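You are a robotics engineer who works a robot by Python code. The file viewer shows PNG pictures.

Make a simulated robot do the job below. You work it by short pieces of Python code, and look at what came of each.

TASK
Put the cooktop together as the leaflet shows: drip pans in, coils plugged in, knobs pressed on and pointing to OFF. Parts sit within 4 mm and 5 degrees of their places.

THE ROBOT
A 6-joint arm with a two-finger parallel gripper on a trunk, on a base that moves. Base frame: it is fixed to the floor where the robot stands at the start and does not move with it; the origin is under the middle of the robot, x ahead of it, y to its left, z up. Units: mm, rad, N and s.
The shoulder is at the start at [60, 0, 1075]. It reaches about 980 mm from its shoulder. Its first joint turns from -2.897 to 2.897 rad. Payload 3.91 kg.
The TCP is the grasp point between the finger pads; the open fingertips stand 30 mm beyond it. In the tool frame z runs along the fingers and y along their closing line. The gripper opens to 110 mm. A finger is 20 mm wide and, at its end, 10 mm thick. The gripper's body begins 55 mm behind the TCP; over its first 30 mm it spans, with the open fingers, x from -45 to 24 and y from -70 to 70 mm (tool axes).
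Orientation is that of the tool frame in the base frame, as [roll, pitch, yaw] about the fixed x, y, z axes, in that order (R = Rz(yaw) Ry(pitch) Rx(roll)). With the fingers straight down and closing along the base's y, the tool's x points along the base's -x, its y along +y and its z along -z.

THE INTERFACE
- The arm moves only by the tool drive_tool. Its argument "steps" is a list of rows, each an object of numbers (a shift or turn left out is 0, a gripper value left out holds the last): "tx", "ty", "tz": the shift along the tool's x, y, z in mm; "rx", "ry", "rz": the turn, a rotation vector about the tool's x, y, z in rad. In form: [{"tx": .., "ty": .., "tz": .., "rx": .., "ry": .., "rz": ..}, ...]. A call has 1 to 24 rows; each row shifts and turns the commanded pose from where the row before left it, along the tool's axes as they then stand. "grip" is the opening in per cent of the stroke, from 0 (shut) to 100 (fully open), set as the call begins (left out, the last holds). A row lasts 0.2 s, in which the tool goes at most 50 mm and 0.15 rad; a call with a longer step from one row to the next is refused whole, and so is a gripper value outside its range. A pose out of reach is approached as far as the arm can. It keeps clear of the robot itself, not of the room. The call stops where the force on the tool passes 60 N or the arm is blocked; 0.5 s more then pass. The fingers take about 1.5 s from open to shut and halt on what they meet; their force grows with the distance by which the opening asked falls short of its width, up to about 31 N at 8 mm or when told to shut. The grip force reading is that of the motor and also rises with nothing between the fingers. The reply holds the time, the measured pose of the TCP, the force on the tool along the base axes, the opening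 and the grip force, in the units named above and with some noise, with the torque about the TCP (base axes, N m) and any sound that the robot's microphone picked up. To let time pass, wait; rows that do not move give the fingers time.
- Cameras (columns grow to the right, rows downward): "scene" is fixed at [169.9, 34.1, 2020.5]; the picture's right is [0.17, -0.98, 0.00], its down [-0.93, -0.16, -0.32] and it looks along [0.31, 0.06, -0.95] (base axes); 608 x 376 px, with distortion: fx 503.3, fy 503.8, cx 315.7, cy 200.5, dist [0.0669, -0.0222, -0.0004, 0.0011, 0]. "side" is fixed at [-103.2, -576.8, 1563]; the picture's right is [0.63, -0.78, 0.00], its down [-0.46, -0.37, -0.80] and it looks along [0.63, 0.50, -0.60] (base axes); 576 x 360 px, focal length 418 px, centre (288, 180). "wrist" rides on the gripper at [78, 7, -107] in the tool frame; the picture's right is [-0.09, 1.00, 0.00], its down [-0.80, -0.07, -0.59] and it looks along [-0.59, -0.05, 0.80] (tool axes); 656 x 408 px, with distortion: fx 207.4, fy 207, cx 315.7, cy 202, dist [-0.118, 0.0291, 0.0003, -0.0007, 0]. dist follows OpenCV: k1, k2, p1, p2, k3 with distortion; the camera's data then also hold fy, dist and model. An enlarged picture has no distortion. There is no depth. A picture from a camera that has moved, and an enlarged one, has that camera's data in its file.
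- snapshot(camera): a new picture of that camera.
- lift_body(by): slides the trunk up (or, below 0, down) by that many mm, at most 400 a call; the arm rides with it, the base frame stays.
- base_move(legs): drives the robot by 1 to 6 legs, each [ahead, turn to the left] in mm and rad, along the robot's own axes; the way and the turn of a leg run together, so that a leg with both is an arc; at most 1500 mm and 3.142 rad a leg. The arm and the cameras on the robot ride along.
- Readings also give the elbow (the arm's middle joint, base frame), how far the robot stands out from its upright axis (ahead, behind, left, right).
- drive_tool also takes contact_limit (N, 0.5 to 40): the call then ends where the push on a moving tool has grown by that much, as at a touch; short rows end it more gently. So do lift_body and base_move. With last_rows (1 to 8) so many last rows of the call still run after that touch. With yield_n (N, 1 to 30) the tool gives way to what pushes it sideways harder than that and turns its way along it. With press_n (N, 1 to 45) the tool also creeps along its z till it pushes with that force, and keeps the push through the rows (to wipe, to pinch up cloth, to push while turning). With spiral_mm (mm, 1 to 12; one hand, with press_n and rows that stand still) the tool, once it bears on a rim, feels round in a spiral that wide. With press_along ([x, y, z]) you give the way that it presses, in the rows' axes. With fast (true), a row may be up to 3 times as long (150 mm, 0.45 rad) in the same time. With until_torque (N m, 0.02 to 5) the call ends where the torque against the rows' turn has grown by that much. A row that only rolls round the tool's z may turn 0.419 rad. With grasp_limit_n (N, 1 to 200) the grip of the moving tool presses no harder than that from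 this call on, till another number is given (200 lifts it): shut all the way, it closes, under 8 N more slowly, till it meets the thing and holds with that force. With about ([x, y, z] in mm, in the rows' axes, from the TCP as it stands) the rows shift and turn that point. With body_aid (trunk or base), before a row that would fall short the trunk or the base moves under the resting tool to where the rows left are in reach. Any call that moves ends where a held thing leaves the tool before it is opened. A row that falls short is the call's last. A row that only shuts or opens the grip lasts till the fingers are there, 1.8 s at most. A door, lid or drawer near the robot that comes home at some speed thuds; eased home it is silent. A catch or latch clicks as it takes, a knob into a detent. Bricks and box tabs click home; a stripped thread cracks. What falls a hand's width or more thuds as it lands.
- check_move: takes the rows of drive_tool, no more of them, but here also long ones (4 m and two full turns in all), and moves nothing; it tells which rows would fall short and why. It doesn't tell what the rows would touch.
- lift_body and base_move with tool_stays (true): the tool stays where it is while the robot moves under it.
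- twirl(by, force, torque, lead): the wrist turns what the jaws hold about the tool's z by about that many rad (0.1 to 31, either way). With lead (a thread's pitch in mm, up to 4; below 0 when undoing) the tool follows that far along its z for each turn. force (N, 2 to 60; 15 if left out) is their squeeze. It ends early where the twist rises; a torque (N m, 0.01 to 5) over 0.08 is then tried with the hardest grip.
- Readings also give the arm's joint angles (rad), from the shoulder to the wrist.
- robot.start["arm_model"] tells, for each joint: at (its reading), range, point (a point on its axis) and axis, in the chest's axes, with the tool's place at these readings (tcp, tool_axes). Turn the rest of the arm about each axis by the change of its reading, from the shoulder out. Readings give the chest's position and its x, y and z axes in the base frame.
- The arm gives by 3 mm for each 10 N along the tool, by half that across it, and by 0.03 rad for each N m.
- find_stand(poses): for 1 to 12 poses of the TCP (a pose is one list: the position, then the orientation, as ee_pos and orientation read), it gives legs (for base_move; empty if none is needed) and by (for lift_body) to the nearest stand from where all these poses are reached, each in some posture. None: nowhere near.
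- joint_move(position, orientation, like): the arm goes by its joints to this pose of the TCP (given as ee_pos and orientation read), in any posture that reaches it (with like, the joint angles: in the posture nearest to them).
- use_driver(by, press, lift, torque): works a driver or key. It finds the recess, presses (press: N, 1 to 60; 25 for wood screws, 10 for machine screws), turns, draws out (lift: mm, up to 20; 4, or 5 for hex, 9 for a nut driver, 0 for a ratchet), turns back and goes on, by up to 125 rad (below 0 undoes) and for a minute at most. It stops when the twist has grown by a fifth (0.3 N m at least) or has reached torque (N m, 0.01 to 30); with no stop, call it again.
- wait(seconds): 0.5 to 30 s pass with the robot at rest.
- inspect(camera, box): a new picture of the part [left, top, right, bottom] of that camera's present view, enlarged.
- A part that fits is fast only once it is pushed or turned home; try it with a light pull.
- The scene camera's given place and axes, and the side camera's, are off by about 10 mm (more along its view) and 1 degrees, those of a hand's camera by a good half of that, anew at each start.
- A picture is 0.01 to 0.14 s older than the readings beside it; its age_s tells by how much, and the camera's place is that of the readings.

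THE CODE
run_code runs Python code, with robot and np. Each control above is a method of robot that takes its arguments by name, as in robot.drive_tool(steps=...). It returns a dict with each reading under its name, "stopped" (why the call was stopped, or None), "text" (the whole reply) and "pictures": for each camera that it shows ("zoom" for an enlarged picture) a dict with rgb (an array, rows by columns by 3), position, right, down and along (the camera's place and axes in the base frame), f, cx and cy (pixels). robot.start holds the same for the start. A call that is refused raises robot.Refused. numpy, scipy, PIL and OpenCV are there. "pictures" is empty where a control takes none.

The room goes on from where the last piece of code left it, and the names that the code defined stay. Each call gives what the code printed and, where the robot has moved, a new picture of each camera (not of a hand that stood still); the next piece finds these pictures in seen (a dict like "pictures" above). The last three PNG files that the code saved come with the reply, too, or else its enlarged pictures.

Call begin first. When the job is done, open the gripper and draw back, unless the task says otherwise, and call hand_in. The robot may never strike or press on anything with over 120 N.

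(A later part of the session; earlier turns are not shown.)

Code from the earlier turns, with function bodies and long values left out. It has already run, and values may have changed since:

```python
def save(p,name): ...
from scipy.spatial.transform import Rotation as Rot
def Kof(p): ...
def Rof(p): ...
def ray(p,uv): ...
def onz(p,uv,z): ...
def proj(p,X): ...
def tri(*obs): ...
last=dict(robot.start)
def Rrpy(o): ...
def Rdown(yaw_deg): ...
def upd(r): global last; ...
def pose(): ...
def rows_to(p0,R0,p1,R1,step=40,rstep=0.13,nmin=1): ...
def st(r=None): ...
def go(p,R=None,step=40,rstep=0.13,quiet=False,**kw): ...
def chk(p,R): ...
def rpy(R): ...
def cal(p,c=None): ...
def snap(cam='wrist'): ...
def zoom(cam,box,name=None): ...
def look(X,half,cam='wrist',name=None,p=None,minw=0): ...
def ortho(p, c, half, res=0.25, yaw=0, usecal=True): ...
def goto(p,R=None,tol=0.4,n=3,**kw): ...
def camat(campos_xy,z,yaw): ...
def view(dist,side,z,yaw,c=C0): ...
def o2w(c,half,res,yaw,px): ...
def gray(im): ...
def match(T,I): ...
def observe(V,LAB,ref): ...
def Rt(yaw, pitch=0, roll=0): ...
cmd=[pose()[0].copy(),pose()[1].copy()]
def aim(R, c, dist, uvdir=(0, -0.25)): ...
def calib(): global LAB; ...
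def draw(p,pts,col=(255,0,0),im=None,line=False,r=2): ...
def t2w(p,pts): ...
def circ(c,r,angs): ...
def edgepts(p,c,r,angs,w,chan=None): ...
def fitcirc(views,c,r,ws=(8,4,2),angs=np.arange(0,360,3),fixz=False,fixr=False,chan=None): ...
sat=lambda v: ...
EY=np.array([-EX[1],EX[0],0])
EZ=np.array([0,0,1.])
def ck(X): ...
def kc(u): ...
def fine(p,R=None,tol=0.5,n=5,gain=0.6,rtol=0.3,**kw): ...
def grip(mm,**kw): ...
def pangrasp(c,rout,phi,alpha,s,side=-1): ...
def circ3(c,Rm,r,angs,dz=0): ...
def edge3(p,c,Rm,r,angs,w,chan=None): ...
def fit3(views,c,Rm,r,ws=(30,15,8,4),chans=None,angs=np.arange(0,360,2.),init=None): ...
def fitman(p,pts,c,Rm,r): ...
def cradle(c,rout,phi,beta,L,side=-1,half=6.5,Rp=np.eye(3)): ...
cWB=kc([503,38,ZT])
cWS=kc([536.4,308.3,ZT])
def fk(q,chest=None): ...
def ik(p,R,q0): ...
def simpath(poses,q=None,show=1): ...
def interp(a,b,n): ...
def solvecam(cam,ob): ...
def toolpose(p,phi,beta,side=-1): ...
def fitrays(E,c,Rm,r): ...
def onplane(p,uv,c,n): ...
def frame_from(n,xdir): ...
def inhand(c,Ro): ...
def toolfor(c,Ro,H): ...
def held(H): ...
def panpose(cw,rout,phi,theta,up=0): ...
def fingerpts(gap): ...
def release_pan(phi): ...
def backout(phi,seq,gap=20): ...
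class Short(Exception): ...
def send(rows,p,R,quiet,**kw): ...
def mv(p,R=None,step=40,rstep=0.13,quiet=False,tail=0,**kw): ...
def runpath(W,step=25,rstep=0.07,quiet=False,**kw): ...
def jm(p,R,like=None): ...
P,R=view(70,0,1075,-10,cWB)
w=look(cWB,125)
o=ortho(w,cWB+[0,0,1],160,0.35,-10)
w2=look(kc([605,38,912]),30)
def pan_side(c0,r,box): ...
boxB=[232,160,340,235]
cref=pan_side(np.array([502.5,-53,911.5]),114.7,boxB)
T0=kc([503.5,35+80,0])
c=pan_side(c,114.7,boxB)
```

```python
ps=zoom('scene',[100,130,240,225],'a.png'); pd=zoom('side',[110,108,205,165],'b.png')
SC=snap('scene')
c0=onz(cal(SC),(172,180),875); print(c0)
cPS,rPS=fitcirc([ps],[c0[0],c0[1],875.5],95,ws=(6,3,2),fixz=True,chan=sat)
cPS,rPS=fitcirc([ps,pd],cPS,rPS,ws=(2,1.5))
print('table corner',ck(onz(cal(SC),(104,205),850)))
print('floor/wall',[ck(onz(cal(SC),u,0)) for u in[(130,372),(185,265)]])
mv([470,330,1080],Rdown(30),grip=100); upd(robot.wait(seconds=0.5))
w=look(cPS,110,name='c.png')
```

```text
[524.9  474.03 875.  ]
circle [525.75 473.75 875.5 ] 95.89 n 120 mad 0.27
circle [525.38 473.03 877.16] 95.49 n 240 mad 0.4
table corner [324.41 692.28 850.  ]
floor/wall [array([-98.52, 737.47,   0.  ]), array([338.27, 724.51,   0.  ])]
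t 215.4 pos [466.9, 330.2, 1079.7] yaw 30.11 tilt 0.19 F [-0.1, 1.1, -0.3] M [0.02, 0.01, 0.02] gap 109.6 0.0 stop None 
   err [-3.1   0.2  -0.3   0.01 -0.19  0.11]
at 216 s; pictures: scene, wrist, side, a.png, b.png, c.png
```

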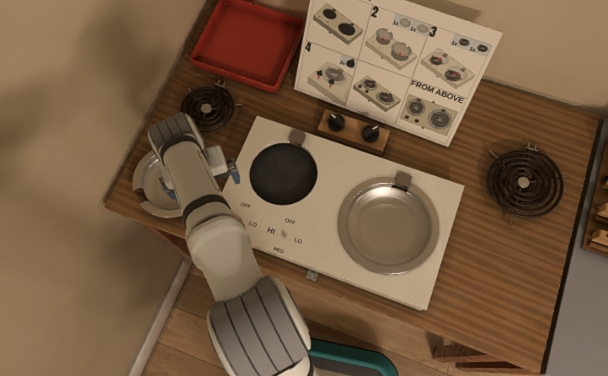

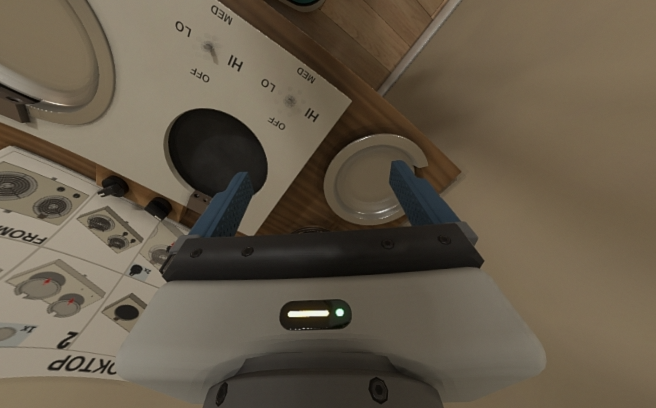

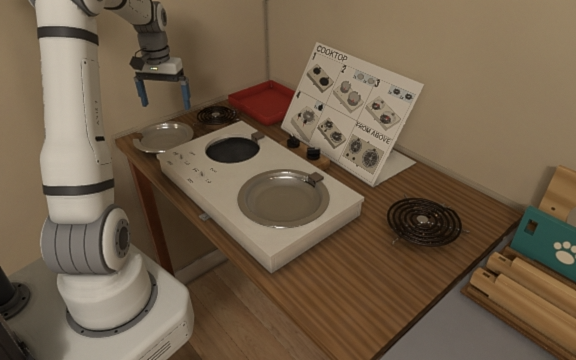

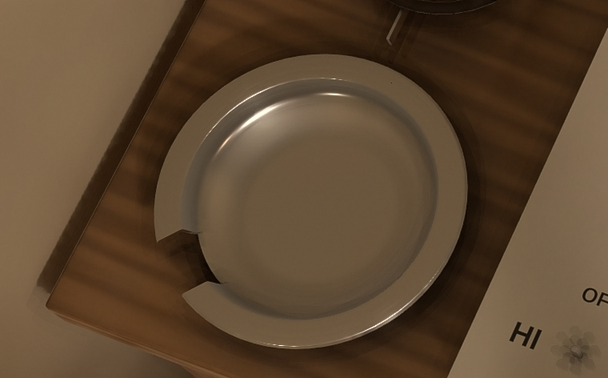

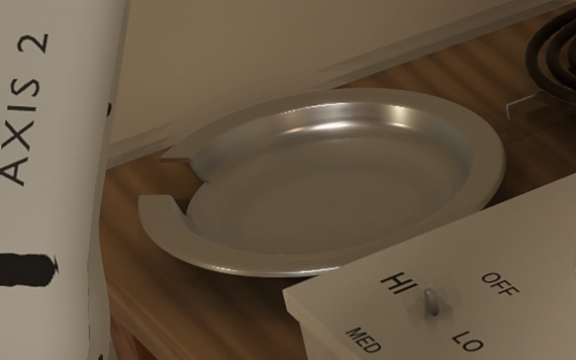

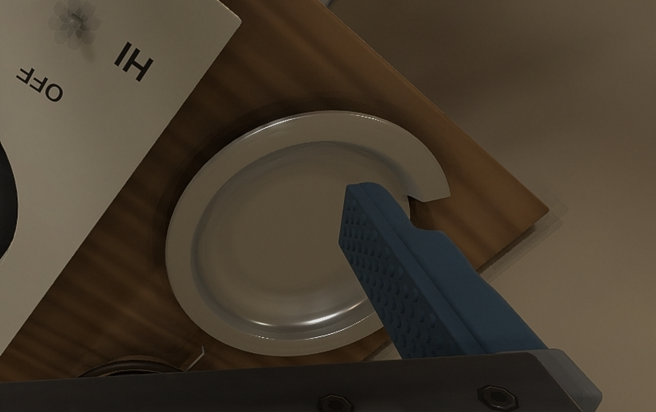

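```python
cPS=np.array([525.6,473.5,876.]); rPS=95.
m=(onz(cal(ps),(157,241),876)+onz(cal(ps),(182,294),876))/2-cPS; aN=np.degrees(np.arctan2(m[1],m[0])); print(aN,np.linalg.norm(m))
for side in(-1,1):
    print('side',side)
    g=pangrasp(cPS,95,195,0,7,side)
    q=simpath(interp(pose(),(g[0]+[0,0,100],g[1]),8)+[g]+[pangrasp(cPS,95,195-a,0,7,side) for a in(25,50)],show=7)
    g=cradle(cPS,95,200,53,25,side)
    path=interp(pangrasp(cPS,95,145,0,7,side),(g[0]+[0,0,60],g[1]),12)+[g]
    q=simpath(path,q,show=4)
    path=[cradle((cPS+[0,0,110])*(1-t)+t*(cWS+[0,0,80]),95,200-85*t,53,25,side) for t in np.linspace(0,1,9)]+[cradle(cWS+[0,0,20],95,115,53,25,side),cradle(cWS+[0,0,20],95,115,33,25,side)]
    simpath(path,q,2)
```

```text
129.99002433350702 92.31153439936885
side -1
0 [ 463.  345. 1069.] [-41.  23.   0.  97.   0.  60.  23.] wrist [ 463.  345. 1274.] 
7 [442. 451. 999.] [-50.  36.   0.  88.  -0.  56. 125.] wrist [ 442.  451. 1204.] 
10 [455. 523. 899.] [-53.  52.   0.  75.  -0.  53. 178.] wrist [ 455.  523. 1104.] BAD
0 [453. 516. 903.] [-54.  49.   0.  79.  -5.  49. 178.] wrist [ 437.  518. 1107.] BAD
1 [452. 509. 906.] [-55.  47.   0.  83. -11.  45. 179.] wrist [ 419.  511. 1109.] BAD
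2 [450. 503. 910.] [-56.  45.   0.  87. -17.  41. 181.] wrist [ 402.  504. 1109.] BAD
3 [449. 496. 913.] [-57.  43.   0.  91. -25.  38. 184.] wrist [ 384.  495. 1108.] BAD
4 [447. 489. 917.] [-58.  42.   0.  95. -34.  34. 188.] wrist [ 368.  484. 1106.] BAD
5 [445. 482. 920.] [-58.  40.   0.  99. -44.  31. 194.] wrist [ 352.  473. 1103.] BAD
6 [444. 475. 924.] [-59.  39.   0. 103. -56.  29. 202.] wrist [ 337.  461. 1098.] BAD
7 [442. 468. 927.] [-59.  37.   0. 107. -70.  28. 211.] wrist [ 324.  447. 1093.] BAD
8 [441. 462. 931.] [-60.  36.   0. 111. -84.  29. 220.] wrist [ 311.  433. 1087.] BAD
9 [439. 455. 935.] [-60.  35.   0. 114. -97.  30. 229.] wrist [ 300.  418. 1080.] BAD
10 [438. 448. 938.] [ -60.   35.    0.  118. -110.   33.  237.] wrist [ 290.  402. 1073.] BAD
11 [436. 441. 942.] [ -60.   34.    0.  121. -121.   37.  243.] wrist [ 282.  385. 1065.] BAD
12 [436. 441. 882.] [ -60.   42.    0.  120. -128.   41.  253.] wrist [ 282.  385. 1005.] BAD
0 [436. 441. 992.] [ -60.   28.    0.  121. -112.   34.  233.] wrist [ 282.  385. 1115.] BAD
1 [439. 425. 992.] [-61.  29.   0. 119. -98.  40. 229.] wrist [ 277.  398. 1116.] BAD
2 [445. 410. 993.] [-62.  30.   0. 116. -87.  45. 226.] wrist [ 281.  413. 1116.] BAD
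3 [454. 394. 993.] [-61.  32.   0. 113. -78.  51. 225.] wrist [ 293.  428. 1117.] BAD
4 [466. 378. 994.] [-60.  34.   0. 109. -70.  57. 224.] wrist [ 315.  441. 1117.] BAD
5 [481. 361. 994.] [-58.  36.   0. 104. -64.  63. 224.] wrist [ 344.  451. 1118.] BAD
6 [499. 342. 995.] [-55.  39.   0.  99. -58.  69. 224.] wrist [ 381.  455. 1118.] BAD
7 [519. 321. 995.] [-51.  41.   0.  93. -53.  74. 225.] wrist [ 424.  454. 1119.] BAD
8 [542. 297. 996.] [-47.  44.   0.  87. -49.  80. 225.] wrist [ 472.  445. 1119.] BAD
9 [542. 297. 936.] [-47.  50.   0.  88. -50.  76. 230.] wrist [ 472.  445. 1059.] BAD
10 [543. 294. 935.] [-42.  43.   0.  92. -36.  61. 220.] wrist [ 496.  395. 1107.] BAD
side 1
0 [ 463.  345. 1069.] [-41.  23.   0.  97.   0.  60.   1.] wrist [ 463.  345. 1274.] 
7 [442. 451. 999.] [-50.  36.   0.  88.  -0.  56. -55.] wrist [ 442.  451. 1204.] 
10 [455. 523. 899.] [-53.  52.   0.  75.  -0.  53.  -2.] wrist [ 455.  523. 1104.] 
0 [453. 516. 903.] [-54.  49.   0.  79.  -5.  49.  -2.] wrist [ 437.  518. 1107.] 
4 [447. 489. 917.] [-58.  42.   0.  95. -34.  34.   8.] wrist [ 368.  484. 1106.] 
8 [441. 462. 931.] [-60.  36.   0. 111. -84.  29.  40.] wrist [ 311.  433. 1087.] 
12 [436. 441. 882.] [ -60.   42.    0.  120. -128.   41.   73.] wrist [ 282.  385. 1005.] 
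0 [436. 441. 992.] [ -60.   28.    0.  121. -112.   34.   53.] wrist [ 282.  385. 1115.] 
2 [445. 410. 993.] [-62.  30.   0. 116. -87.  45.  46.] wrist [ 281.  413. 1116.] 
4 [466. 378. 994.] [-60.  34.   0. 109. -70.  57.  44.] wrist [ 315.  441. 1117.] 
6 [499. 342. 995.] [-55.  39.   0.  99. -58.  69.  44.] wrist [ 381.  455. 1118.] 
8 [542. 297. 996.] [-47.  44.   0.  87. -49.  80.  45.] wrist [ 472.  445. 1119.] 
10 [543. 294. 935.] [-42.  43.   0.  92. -36.  61.  40.] wrist [ 496.  395. 1107.]
at 216 s; pictures: none, as the robot has not moved
```

```python
G,RG=pangrasp(cPS,95,215,0,7,1); G=G+(cPS-G)*np.array([1,1,0])/87*1.0
mv(G+[0,0,80],RG,grip=36/1.1,rstep=0.1); fine(G+[0,0,25],RG,step=15,n=3)
a=zoom('wrist',[130,0,400,235])
c,r_=fitcirc([a],cPS,95,ws=(4,2),fixr=True,fixz=True,chan=sat)
save(draw(a,circ(cPS,95,np.arange(0,361,3)),line=True),'a.png')
mv(cmd[0]-[0,0,25],step=3,contact_limit=4)
zoom('wrist',[260,120,380,235],'b.png')
```

```text
t 219.7 pos [454.8, 426.2, 978.2] yaw 125.17 tilt 0.23 F [1.0, -0.7, 0.3] M [0.01, -0.01, 0.02] gap 36.2 0.0 stop None 
   err [-0.76  1.74 -0.8  -0.23  0.02  0.17]
t 222.8 pos [454.3, 423.5, 925.5] yaw 125.34 tilt 0.07 F [0.1, -0.6, -0.1] M [-0.02, -0.05, 0.0] gap 36.2 0.0 stop None 
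   fine err [-1.26 -0.96  1.5 ] [-0.07 -0.01  0.34] 2
circle [523.74 471.99 876.  ] 95 n 95 mad 0.32
t 224.9 pos [455.4, 425.0, 898.6] yaw 125.34 tilt 0.16 F [-0.6, 0.0, 0.2] M [0.0, 0.0, -0.02] gap 36.2 0.0 stop None 
   err [ 0.4   1.52 -1.36 -0.14 -0.02  0.09]
at 225 s; pictures: scene, wrist, side, a.png, b.png
```

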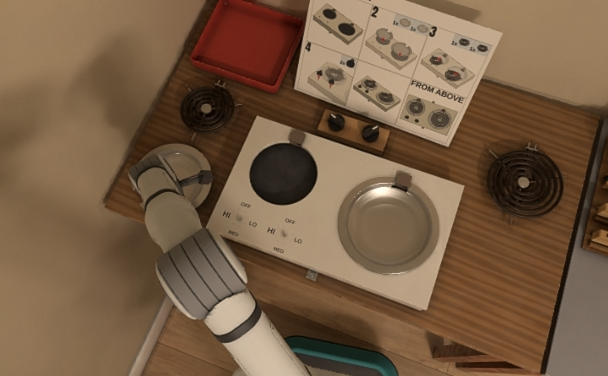

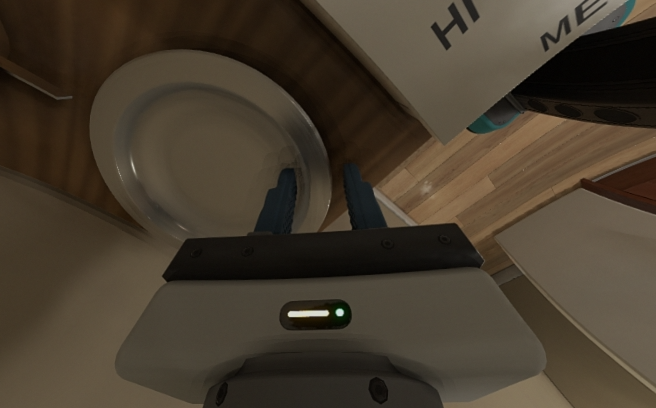

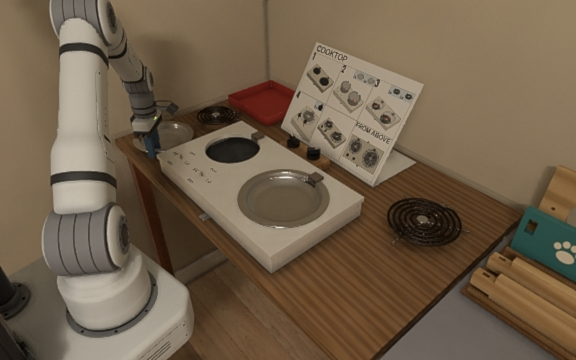

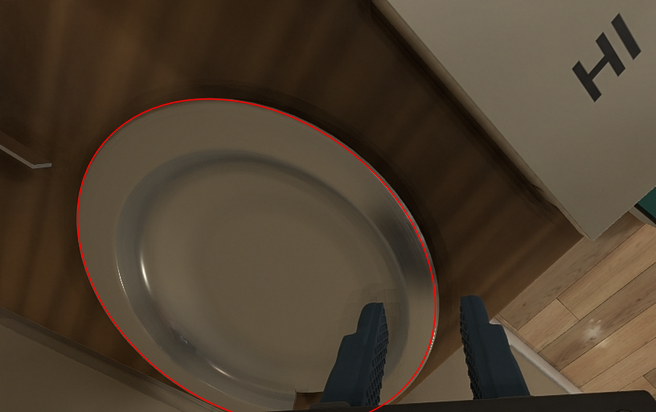

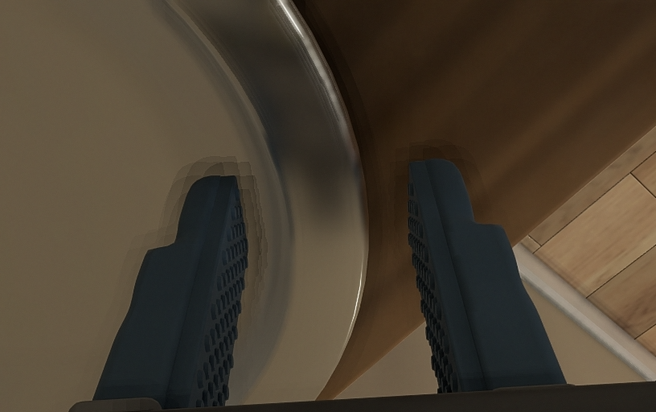

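```python
grip(0)
P0,R0=cmd[0].copy(),cmd[1].copy(); cc=np.array([525,473,0.])
W=[]
for a_ in np.linspace(0,-65,14)[1:]:
    Q=Rot.from_euler('z',a_,degrees=True).as_matrix(); W.append((cc+Q@(P0-cc),Q@R0))
runpath(W,step=5,rstep=0.05,contact_limit=8)
grip(32); mv(cmd[0]+[0,0,35],step=8); upd(robot.wait(seconds=0.5))
a=zoom('wrist',[100,0,400,235])
c,r_=fitcirc([a],cPS,95,ws=(7,4,2),fixr=True,fixz=True,chan=sat)
save(draw(a,circ(c,95,np.arange(0,361,3)),line=True),'a.png')
```

```text
t 225.7 pos [454.3, 423.4, 899.5] yaw 125.40 tilt 0.24 F [-0.7, -0.9, 3.1] M [0.15, -0.21, -0.02] gap 22.0 31.4 stop None 
t 231.7 pos [450.6, 514.1, 901.0] yaw 60.48 tilt 0.83 F [0.5, 0.8, 4.0] M [-0.2, -0.42, 0.08] gap 21.5 31.0 stop None 
   err [ 0.07 -1.41  1.04 -0.24 -0.86  0.23]
t 233.5 pos [450.8, 514.1, 901.3] yaw 60.48 tilt 1.00 F [-0.8, 0.4, 0.2] M [0.02, -0.01, 0.02] gap 31.7 0.1 stop None 
t 234.9 pos [450.1, 514.5, 933.5] yaw 60.54 tilt 0.23 F [-0.3, -0.5, -0.6] M [0.0, -0.02, -0.03] gap 31.7 0.0 stop None 
   err [-0.43 -1.01 -1.46  0.12  0.    0.29]
circle [524.6  473.39 876.  ] 95 n 99 mad 0.6
at 235 s; pictures: scene, wrist, side, a.png
```

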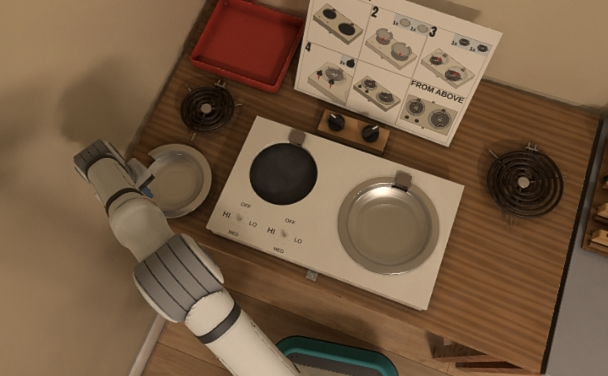

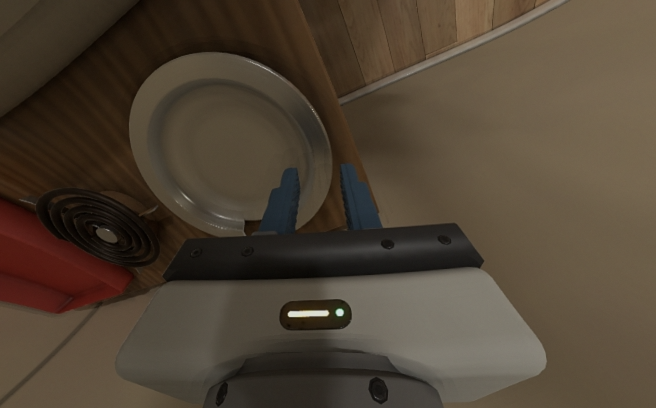

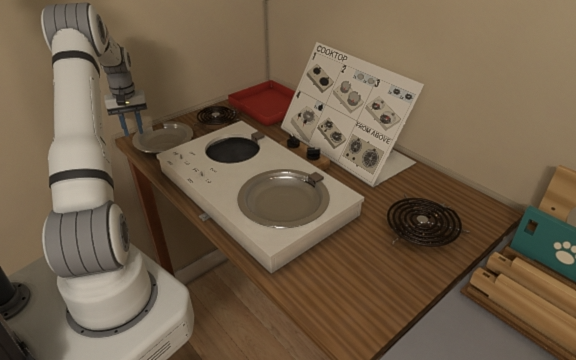

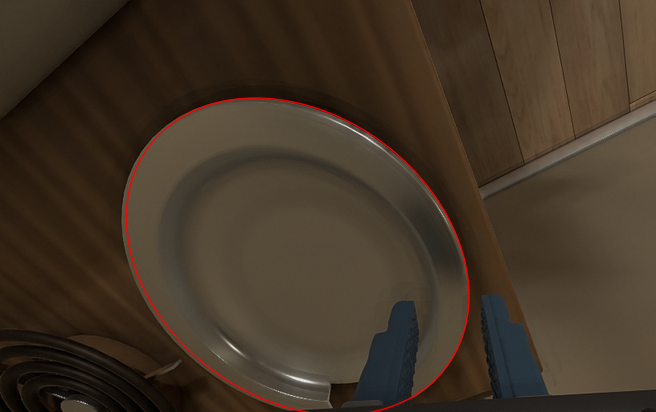

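```python
cPS=np.array([525.5,473.5,876.])
G,RG=cradle(cPS,95,192,54,25,1,half=9.5); pre=G-RG[:,2]*40
mv(cmd[0]+[0,0,40],grip=22/1.1)
mid=cradle(cPS+[0,0,90],95,192,10,25,1)
simpath(interp(pose(),mid,3)+interp(mid,(pre+[0,0,50],RG),6)+[(pre,RG),(G,RG)],show=2)
runpath([mid,(pre+[0,0,50],RG)],rstep=0.06)
fine(pre,RG,step=15,n=3)
a=zoom('wrist',[160,0,400,235])
c3,R3=fit3([a],cPS,np.eye(3),95,ws=(8,4,3))
save(draw(a,circ(cPS,95,np.arange(0,361,3)),line=True),'a.png')
ps=zoom('scene',[100,130,240,225],'b.png')
c,r_=fitcirc([ps],cPS,95.5,ws=(4,2),fixz=True,fixr=True,chan=sat)
```

```text
t 236.2 pos [449.2, 513.4, 974.5] yaw 60.54 tilt 0.23 F [0.9, -0.5, -0.1] M [-0.04, 0.0, -0.02] gap 21.5 0.1 stop None 
   err [-1.33 -2.11 -0.46  0.12  0.    0.29]
0 [445. 494. 973.] [-53.  41.   0.  83.  -3.  54. -20.] wrist [ 433.  494. 1178.] 
2 [438. 455. 970.] [-52.  35.   0.  96. -10.  42. -43.] wrist [ 403.  447. 1171.] 
4 [426. 452. 966.] [-57.  31.   0. 106. -36.  30. -15.] wrist [ 342.  435. 1152.] 
6 [414. 450. 962.] [-62.  31.   0. 114. -77.  30.  27.] wrist [ 287.  423. 1120.] 
8 [402. 447. 958.] [ -66.   33.    0.  120. -103.   42.   57.] wrist [ 240.  413. 1078.] 
10 [434. 454. 884.] [ -63.   44.    0.  115. -113.   43.   66.] wrist [ 272.  420. 1005.] 
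t 242.1 pos [403.6, 447.4, 957.4] yaw 102.02 tilt 53.61 F [0.8, 0.4, -0.2] M [-0.01, 0.0, 0.01] gap 21.5 0.1 stop None 
   err [ 1.17  0.06 -0.24 -0.25  0.35  0.02]
t 244.9 pos [401.5, 447.5, 906.5] yaw 101.91 tilt 54.06 F [-0.3, 0.0, -0.1] M [-0.04, -0.01, 0.01] gap 21.5 0.2 stop None 
   fine err [-0.93  0.16 -1.14] [-0.1  -0.09 -0.09] 2
c [522.14 471.79 877.43] n [-0.02 -0.    1.  ] tilt 1.1 toward -177 160 mad 0.20
circle [524.42 473.92 876.  ] 95.5 n 120 mad 0.31
at 245 s; pictures: scene, wrist, side, a.png, b.png
```

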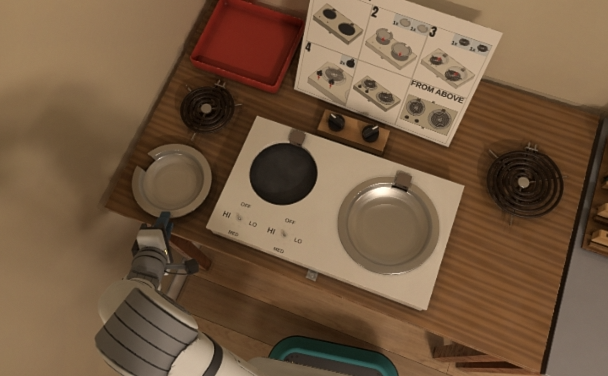

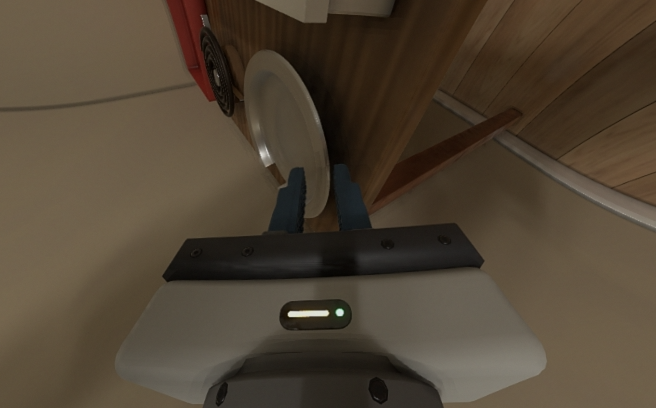

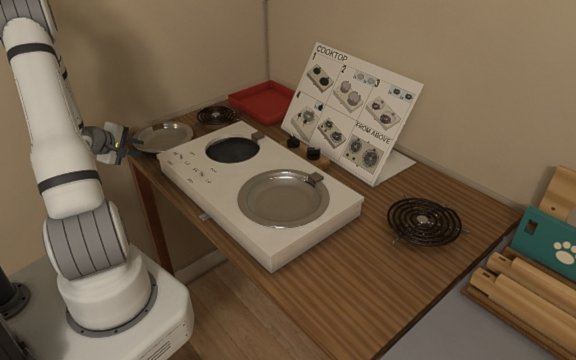

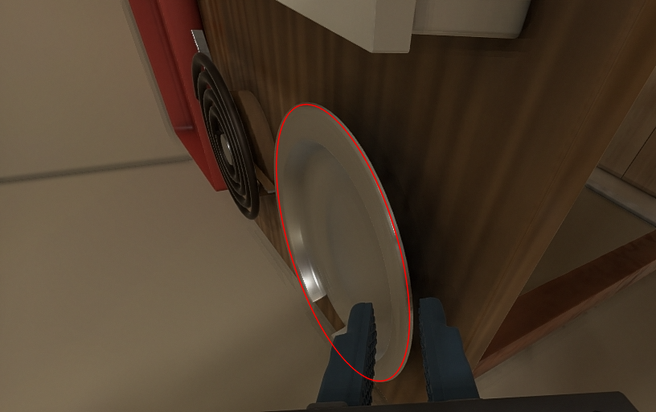

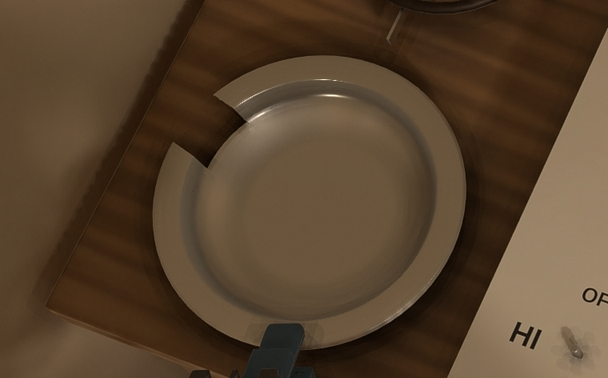

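```python
cPS=np.array([524,473.,876.])
G,RG=cradle(cPS,95,192,54,25,1,half=9.5)
fine(G-RG[:,2]*22,RG,step=5,contact_limit=4,n=2)
off=cmd[0]-pose()[0]
r=mv(G+off-RG[:,2]*1.5,step=2,contact_limit=4); print(G)
zoom('wrist',[260,130,370,230],'a.png')
```

```text
t 247.2 pos [413.0, 449.8, 895.8] yaw 101.91 tilt 54.24 F [0.4, -0.3, 0.1] M [0.01, -0.03, 0.0] gap 21.5 0.0 stop None 
   fine err [-2.17 -0.07 -1.26] [-0.23 -0.29 -0.09] 1
t 249.7 pos [433.2, 454.0, 885.3] yaw 101.91 tilt 54.24 F [0.6, -0.7, 0.1] M [-0.02, -0.01, -0.01] gap 21.5 0.1 stop None 
   err [-0.45  0.35 -1.03 -0.32 -0.14 -0.21]
[432.58 453.57 884.12]
at 250 s; pictures: scene, wrist, side, a.png
```

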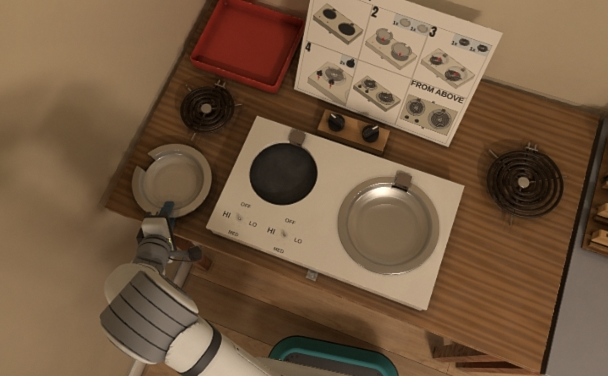

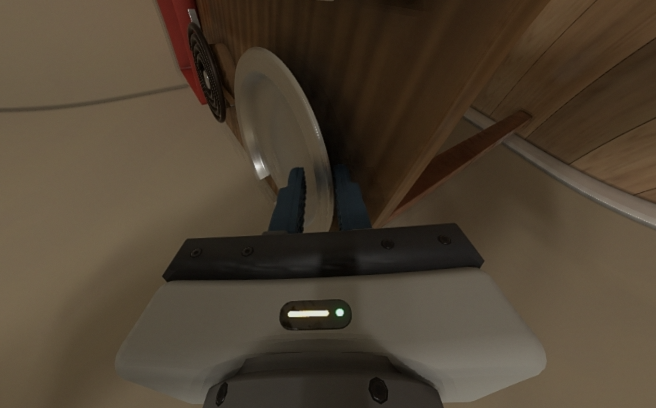

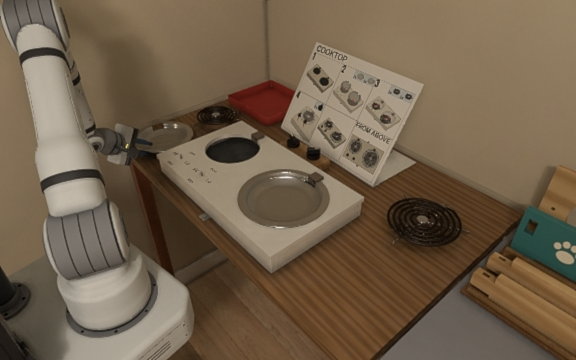

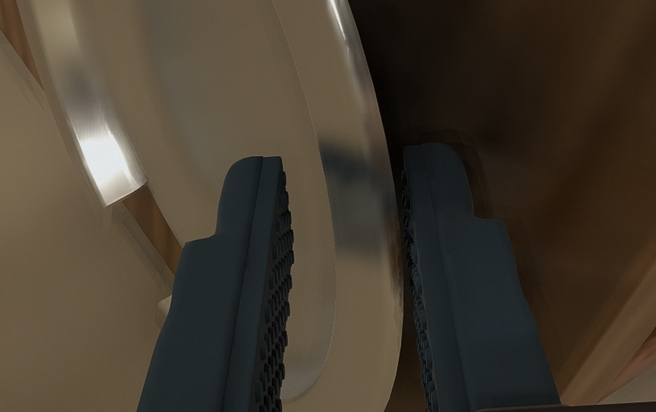

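```python
mv(cmd[0]+cmd[1][:,2]*1.5,step=1,quiet=True)
grip(0); upd(robot.wait(seconds=0.5)); st()
mv(cmd[0]+[0,0,28],step=3); upd(robot.wait(seconds=1)); st()
a1=zoom('wrist',[180,20,400,235])
mv(cmd[0]+[0,0,20],step=3); upd(robot.wait(seconds=2)); st()
a2=zoom('wrist',[180,20,400,235])
save(np.hstack([a1['rgb'][:,150:500],a2['rgb'][:,150:500],(a1['rgb'][:,150:500]//2+a2['rgb'][:,150:500]//2)]),'a.png')
```

```text
t 251.1 pos [437.0, 453.5, 886.4] yaw 101.85 tilt 54.75 F [1.3, -0.6, 2.3] M [0.09, -0.31, -0.07] gap 11.6 31.6 stop None 
t 251.6 pos [437.0, 453.6, 886.3] yaw 101.85 tilt 54.87 F [0.2, 0.7, 3.0] M [0.12, -0.29, -0.1] gap 11.6 30.8 stop None 
t 254.0 pos [436.0, 452.6, 912.3] yaw 101.96 tilt 53.89 F [0.1, 0.9, -0.8] M [0.02, 0.09, -0.01] gap 11.3 31.3 stop None 
   err [ 1.16 -1.3  -1.15 -0.34  0.21 -0.15]
t 255.0 pos [436.2, 452.9, 912.6] yaw 101.96 tilt 53.89 F [0.3, -0.3, -0.5] M [0.0, 0.06, -0.01] gap 11.3 31.2 stop None 
t 256.6 pos [435.8, 455.2, 935.2] yaw 101.85 tilt 53.89 F [0.5, 0.2, 0.1] M [-0.04, 0.11, 0.02] gap 11.3 30.7 stop None 
   err [ 0.96  1.3   1.75 -0.34  0.21 -0.26]
t 258.6 pos [435.9, 455.3, 935.0] yaw 101.96 tilt 53.89 F [-0.3, 0.9, -1.0] M [-0.01, 0.08, 0.01] gap 11.3 31.5 stop None
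at 259 s; pictures: scene, wrist, side, a.png
```

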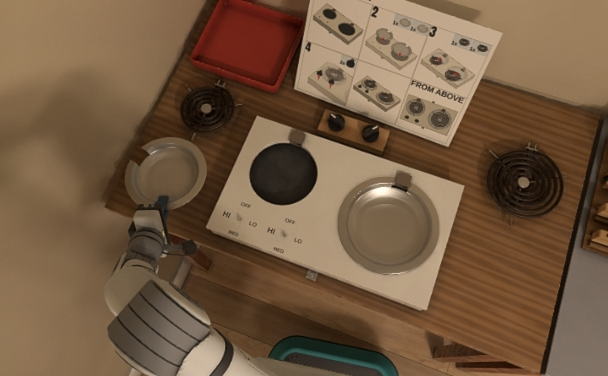

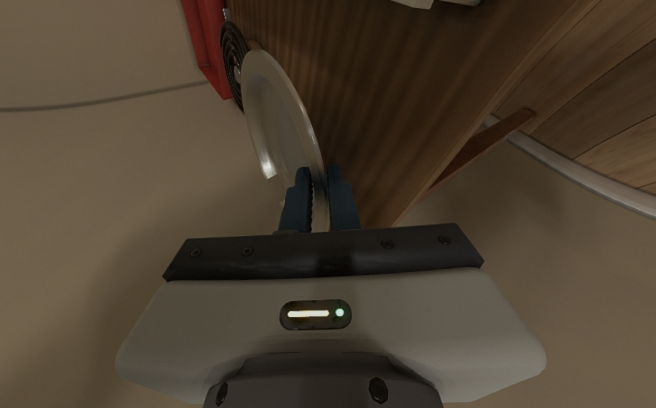

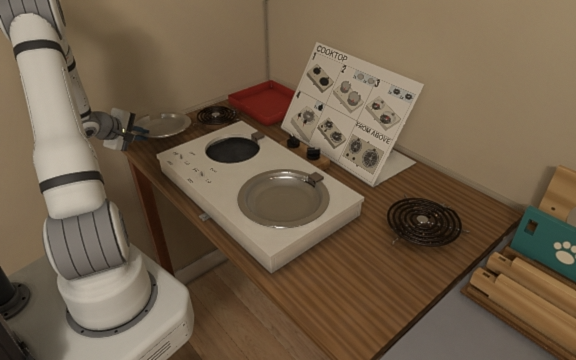

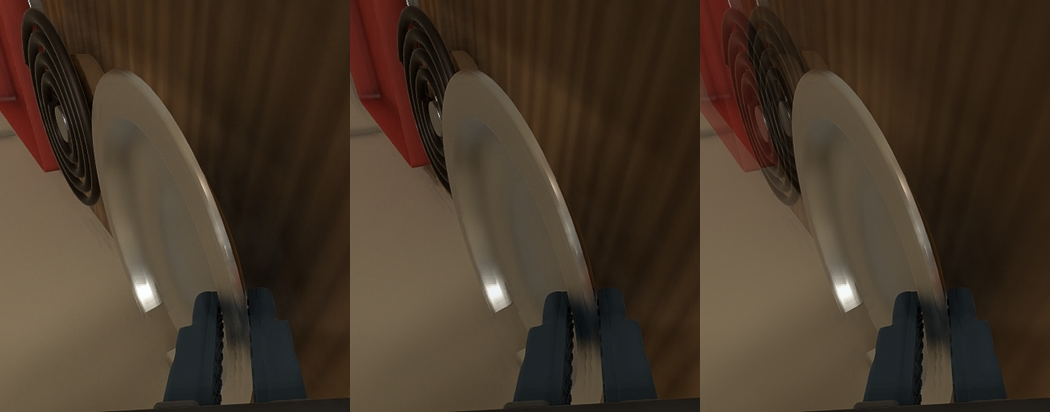

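```python
mv(cmd[0]+[0,0,60],step=12)
path=[cradle((np.array([527,474,985]))*(1-t)+t*(cWS+[0,0,70]),95,192-74*t,54,25,1) for t in np.linspace(0,1,9)[1:]]
runpath(path,step=15,rstep=0.05); upd(robot.wait(seconds=1)); st()
ps=zoom('scene',[230,110,335,215],'a.png'); pd=zoom('side',[180,100,280,165],'b.png'); a3=zoom('wrist',[180,20,400,235],'c.png')
```

```text
t 260.0 pos [436.7, 452.7, 995.0] yaw 101.96 tilt 53.89 F [-0.5, -0.6, -0.5] M [0.0, 0.09, 0.01] gap 11.2 31.1 stop None 
   err [ 1.86 -1.2   1.55 -0.34  0.21 -0.15]
t 267.3 pos [537.0, 294.7, 984.7] yaw 28.17 tilt 54.06 F [0.8, -0.4, -1.6] M [0.09, 0.07, 0.0] gap 11.3 30.5 stop None 
   err [-0.08  0.15 -1.   -0.16  0.17  0.17]
t 268.3 pos [537.8, 294.5, 985.2] yaw 28.28 tilt 54.12 F [0.0, 0.6, -1.9] M [0.09, 0.01, -0.03] gap 11.3 31.2 stop None
at 268 s; pictures: scene, wrist, side, a.png, b.png, c.png
```

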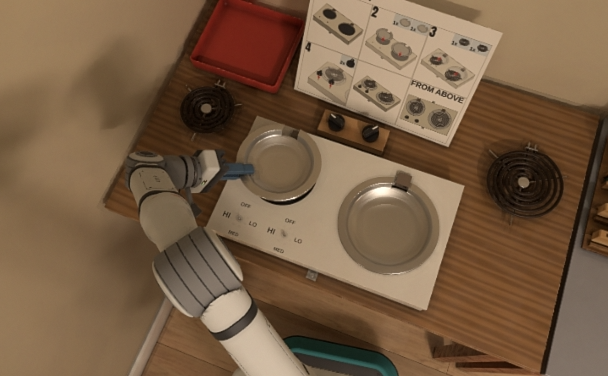

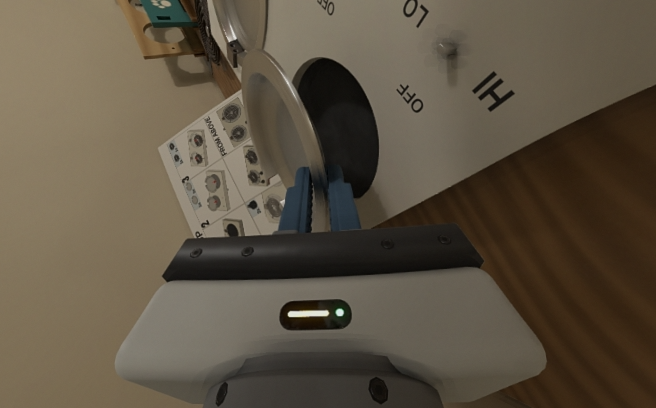

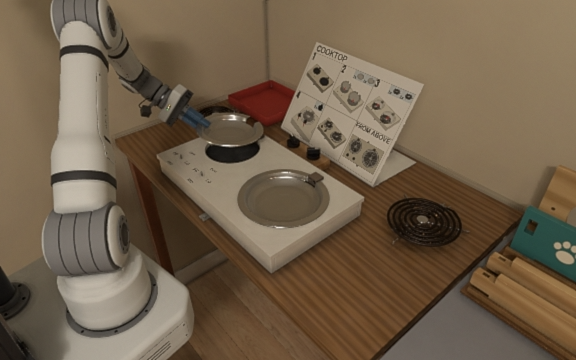

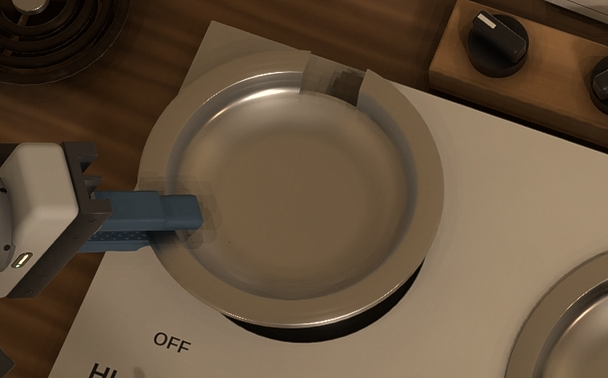

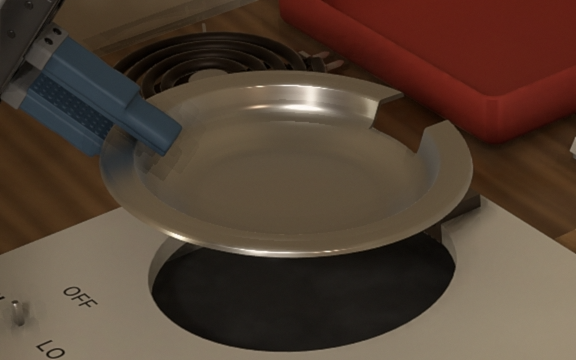

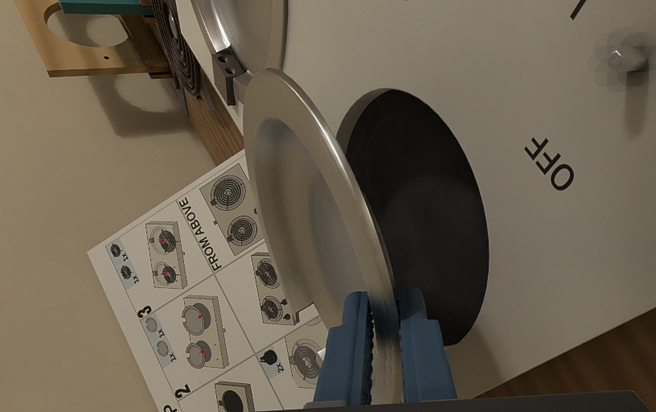

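```python
E=[ray(cal(ps),u) for u in [(137,180),(178,93),(290,50),(410,100),(444,190),(410,277),(295,328),(180,290)]]+[ray(cal(pd),u) for u in [(100,165),(170,87),(290,70),(380,84),(473,168),(420,232),(300,257),(170,236)]]
c,Rp=fitrays(E,np.array([582,210,975.]),np.eye(3),95)
c,Rp=fit3([ps,pd],c,Rp,95,ws=(4,3),chans=[None]*2)
c,Rp=fit3([ps,pd,a3],c,Rp,95,ws=(4,3),chans=[None]*2)
print(tri((cal(ps),(310,52)),(cal(pd),(403,93))),tri((cal(ps),(367,69)),(cal(pd),(448,120))))
m=(onplane(ps,(310,52),c,Rp[:,2])+onplane(ps,(367,69),c,Rp[:,2]))/2-c; print(np.degrees(np.arctan2(m[1],m[0])),np.linalg.norm(m))
HP=inhand(c,frame_from(Rp[:,2],m))
def fingerpts(gap,s=-1): 
    y=gap/2; return np.array([[0,y,30],[0,y+10,29],[0,y+10,13],[0,y+15,12],[0,y+20,-15],[0,70,-55]])*[1,s,1]
for th in (6,6.5,7,7.5):
    P,R=toolfor(*panpose(cWS,95,118,th),HP); F=P+fingerpts(11.3,1)@R.T
    print(th,P,np.c_[np.hypot(*(F-cWS)[:,:2].T),F[:,2]].T)
P,R=toolfor(*panpose(cWS,95,118,7,15),HP)
mv(P+[0,0,20],R,step=10); fine(P,R,step=4,contact_limit=4)
ps=zoom('scene',[230,120,335,220]); pd=zoom('side',[185,115,285,178],'b.png')
cc,Rc=held(HP); print(cc,cWS); cc,Rc=fit3([ps,pd],cc,Rc,95,ws=(6,4,3),chans=[None]*3)
save(draw(ps,circ3(cc,Rc,95,np.arange(0,361,3)),line=True),'a.png')
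zoom('scene',[275,118,320,158],'c.png')
```

```text
c [582.19 214.33 972.64] n [ 0.06 -0.07  1.  ] tilt 5.1 toward -50 328 mad 0.28
c [582.26 214.41 972.5 ] n [ 0.06 -0.07  1.  ] tilt 5.1 toward -50 451 mad 0.32
(array([676.94, 222.99, 967.  ]), [0.8, 0.8]) (array([672.18, 185.08, 965.8 ]), [0.5, 0.5])
-6.26111861112719 92.43357065510095
6 [542.47 292.97 936.64] [[ 70.76  77.55  90.36  94.16 118.76 177.36]
 [914.14 906.73 916.32 912.92 925.11 913.59]]
6.5 [542.53 292.85 938.26] [[ 70.83  77.69  90.41  94.24 118.74 177.43]
 [915.58 908.23 917.94 914.57 926.97 915.96]]
7 [542.6  292.74 939.88] [[ 70.89  77.82  90.45  94.31 118.7  177.49]
 [917.02 909.73 919.55 916.21 928.82 918.33]]
7.5 [542.66 292.61 941.5 ] [[ 70.95  77.94  90.49  94.37 118.65 177.53]
 [918.46 911.24 921.16 917.86 930.68 920.7 ]]
t 269.1 pos [542.6, 291.5, 974.7] yaw 24.56 tilt 52.12 F [0.3, -0.6, -0.4] M [0.09, 0.05, 0.04] gap 11.2 31.1 stop None 
   err [ 0.   -1.24 -0.18 -0.05  0.22 -0.05]
t 273.4 pos [541.4, 293.3, 954.2] yaw 24.67 tilt 52.40 F [0.2, 1.4, -0.4] M [0.09, 0.0, 0.01] gap 11.3 31.3 stop None 
   fine err [-1.2   0.56 -0.68] [-0.19 -0.16  0.06] 4
[580.72 211.03 938.77] [581.79 210.47 910.  ]
c [581.65 211.18 938.77] n [ 0.05 -0.1   0.99] tilt 6.7 toward -63 331 mad 0.26
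at 273 s; pictures: scene, wrist, side, b.png, a.png, c.png
```

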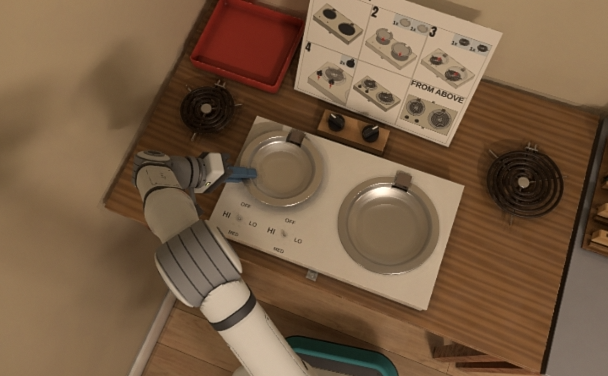

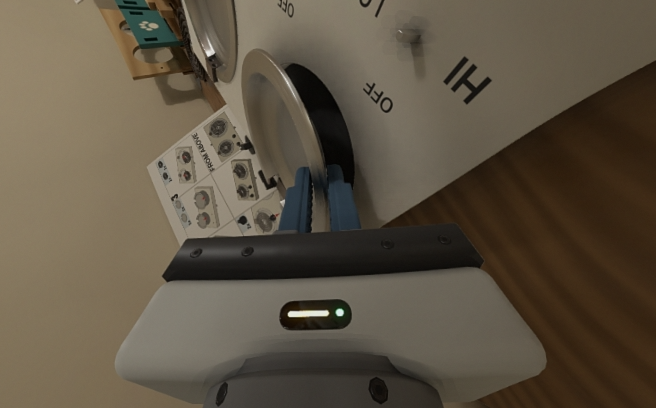

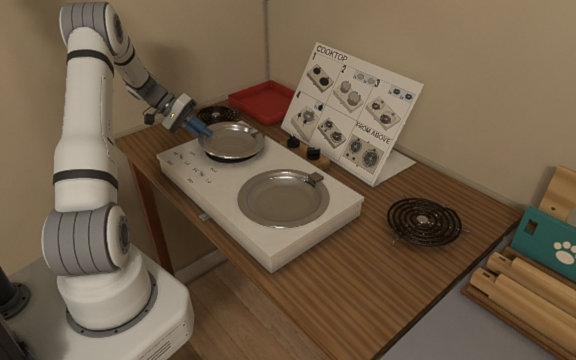

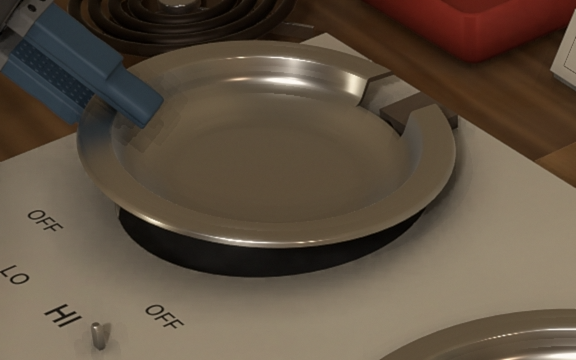

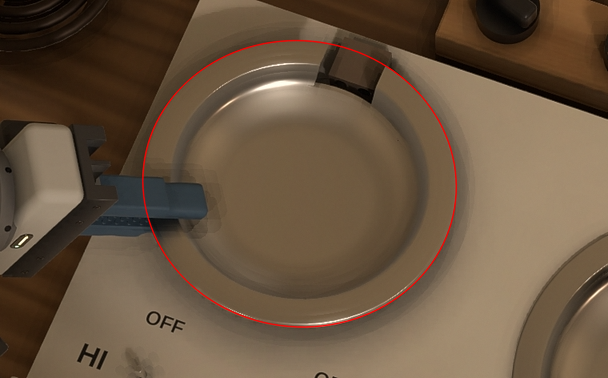

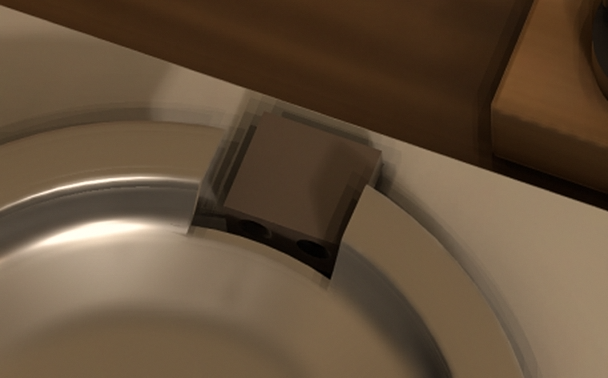

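```python
pz=zoom('scene',[275,118,320,158])
print([ck(onplane(pz,u,cc,Rc[:,2])) for u in[(224,131),(368,184)]])
for k in range(6):
    r=mv(cmd[0]-[0,0,2.5],step=1,contact_limit=4,quiet=True,tail=2); st()
    if r['stopped'] or last['moment'][0]<-0.05: break
upd(robot.wait(seconds=1)); st(); print(held(HP)[0])
ps=zoom('scene',[230,120,335,220]); pd=zoom('side',[185,115,285,178],'b.png')
cc,Rc=held(HP); cc,Rc=fit3([ps,pd],cc,Rc,95,ws=(6,4,3),chans=[None]*3)
zoom('scene',[275,118,320,158],'c.png'); zoom('wrist',[200,20,420,235],'a.png')
```

```text
[array([628.17, 328.  , 934.13]), array([628.95, 289.77, 930.48])]
t 274.5 pos [541.5, 294.6, 952.2] yaw 24.67 tilt 52.40 F [0.5, 0.4, -0.9] M [0.05, -0.01, 0.0] gap 11.3 31.3 stop None 
t 275.7 pos [542.0, 294.1, 949.7] yaw 24.67 tilt 52.40 F [-0.7, -0.6, -1.5] M [0.07, 0.02, 0.0] gap 11.3 31.2 stop None 
t 276.9 pos [540.9, 293.8, 947.2] yaw 24.67 tilt 52.40 F [0.2, 0.5, -0.7] M [0.07, 0.02, 0.02] gap 11.3 30.7 stop None 
t 278.1 pos [539.5, 294.5, 944.0] yaw 24.67 tilt 52.40 F [0.7, 0.0, -0.3] M [0.08, 0.02, 0.0] gap 11.3 31.3 stop None 
t 279.3 pos [541.2, 293.3, 940.4] yaw 24.67 tilt 52.40 F [0.0, 0.3, -0.3] M [0.08, 0.03, 0.0] gap 11.2 31.1 stop None 
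t 280.5 pos [541.1, 293.4, 940.3] yaw 24.73 tilt 52.63 F [-0.2, 0.6, 3.3] M [-0.04, 0.01, -0.02] gap 11.2 31.3 stop None 
t 281.5 pos [541.1, 293.4, 940.3] yaw 24.73 tilt 52.63 F [0.6, 0.0, 4.2] M [0.0, 0.06, 0.01] gap 11.2 31.2 stop None 
[580.53 211.11 925.24]
c [581.13 212.96 925.24] n [ 0.05 -0.1   0.99] tilt 6.5 toward -64 325 mad 0.27
at 282 s; pictures: scene, wrist, side, b.png, c.png, a.png
```

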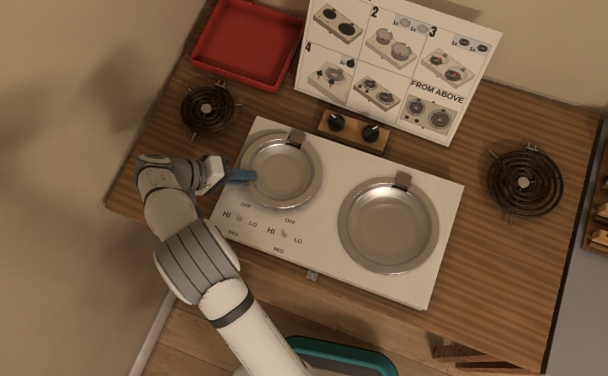

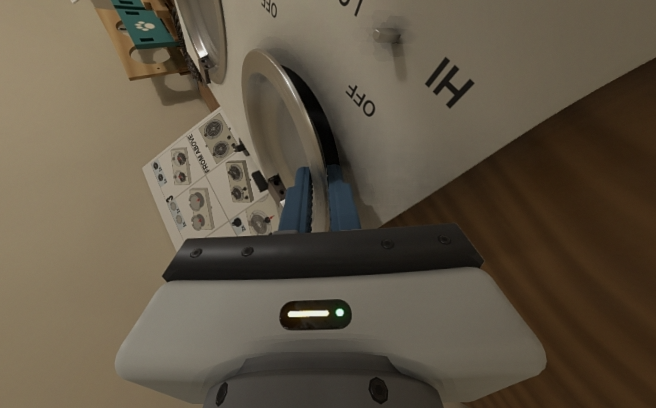

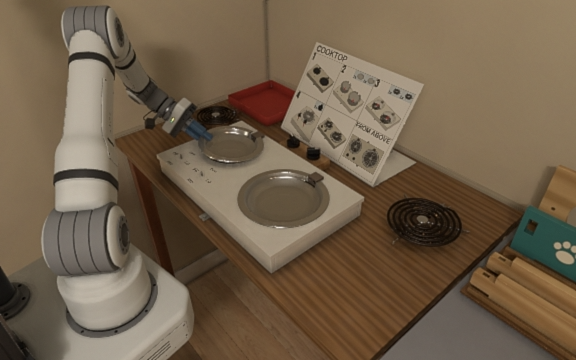

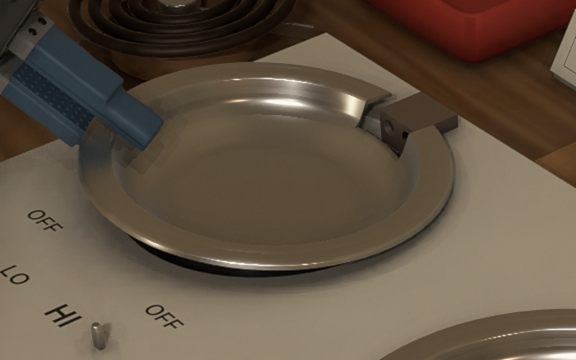

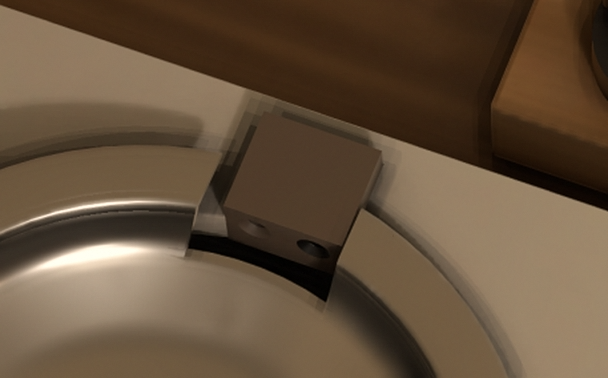

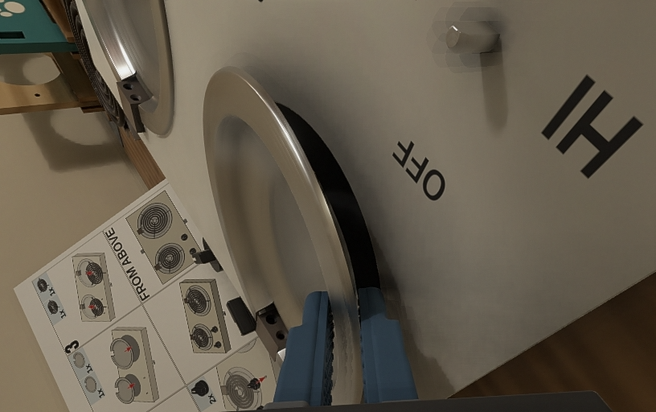

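```python
def backout(phi,seq,gap=20,s=-1):
    a=np.radians(phi); er=np.array([np.cos(a),np.sin(a),0]); ax=np.cross(er,EZ)
    piv=cmd[0]+cmd[1]@np.array([0,s*(gap/2+8),29.]); P0,R0=cmd[0].copy(),cmd[1].copy()
    W=[]
    for ang,out,up in seq:
        Q=Rot.from_rotvec(ax*np.radians(ang)).as_matrix(); W.append((piv+Q@(P0-piv)+er*out+EZ*up,Q@R0))
    return runpath(W,step=1.5,rstep=0.02,contact_limit=6)
er=np.array([np.cos(np.radians(118)),np.sin(np.radians(118)),0])
mv(cmd[0]+[0,0,5]-er*1.5,step=1.5); grip(19)
zoom('scene',[275,118,320,158],'a.png')
backout(118,[(0,1,1.5),(4,5,2.5),(9,10,3)],19,1)
F=pose()[0]+fingerpts(19,1)@pose()[1].T; print(np.c_[np.hypot(*(F-cWS)[:,:2].T),F[:,2]].T)
zoom('side',[185,115,285,178],'b.png');zoom('scene',[275,118,320,158],'c.png')
```

```text
t 282.6 pos [541.3, 293.3, 943.3] yaw 24.79 tilt 52.46 F [-0.2, -0.2, -1.8] M [0.02, 0.03, -0.01] gap 11.3 31.5 stop None 
   err [-0.3   0.58 -2.07 -0.26 -0.1   0.37]
t 283.2 pos [541.7, 293.0, 943.8] yaw 24.38 tilt 52.40 F [0.4, -2.4, 1.5] M [-0.06, -0.01, 0.02] gap 19.1 0.0 stop None 
t 285.9 pos [539.3, 296.7, 947.5] yaw 24.50 tilt 43.18 F [0.1, 0.8, -0.3] M [0.03, -0.02, -0.02] gap 19.6 0.2 stop None 
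   err [-0.   -0.35 -2.38  0.05 -0.07  0.12]
[[ 82.53  90.51 101.45 105.78 127.89 184.79]
 [919.12 913.01 924.68 921.98 938.25 939.71]]
at 286 s; pictures: scene, wrist, side, a.png, b.png, c.png
```

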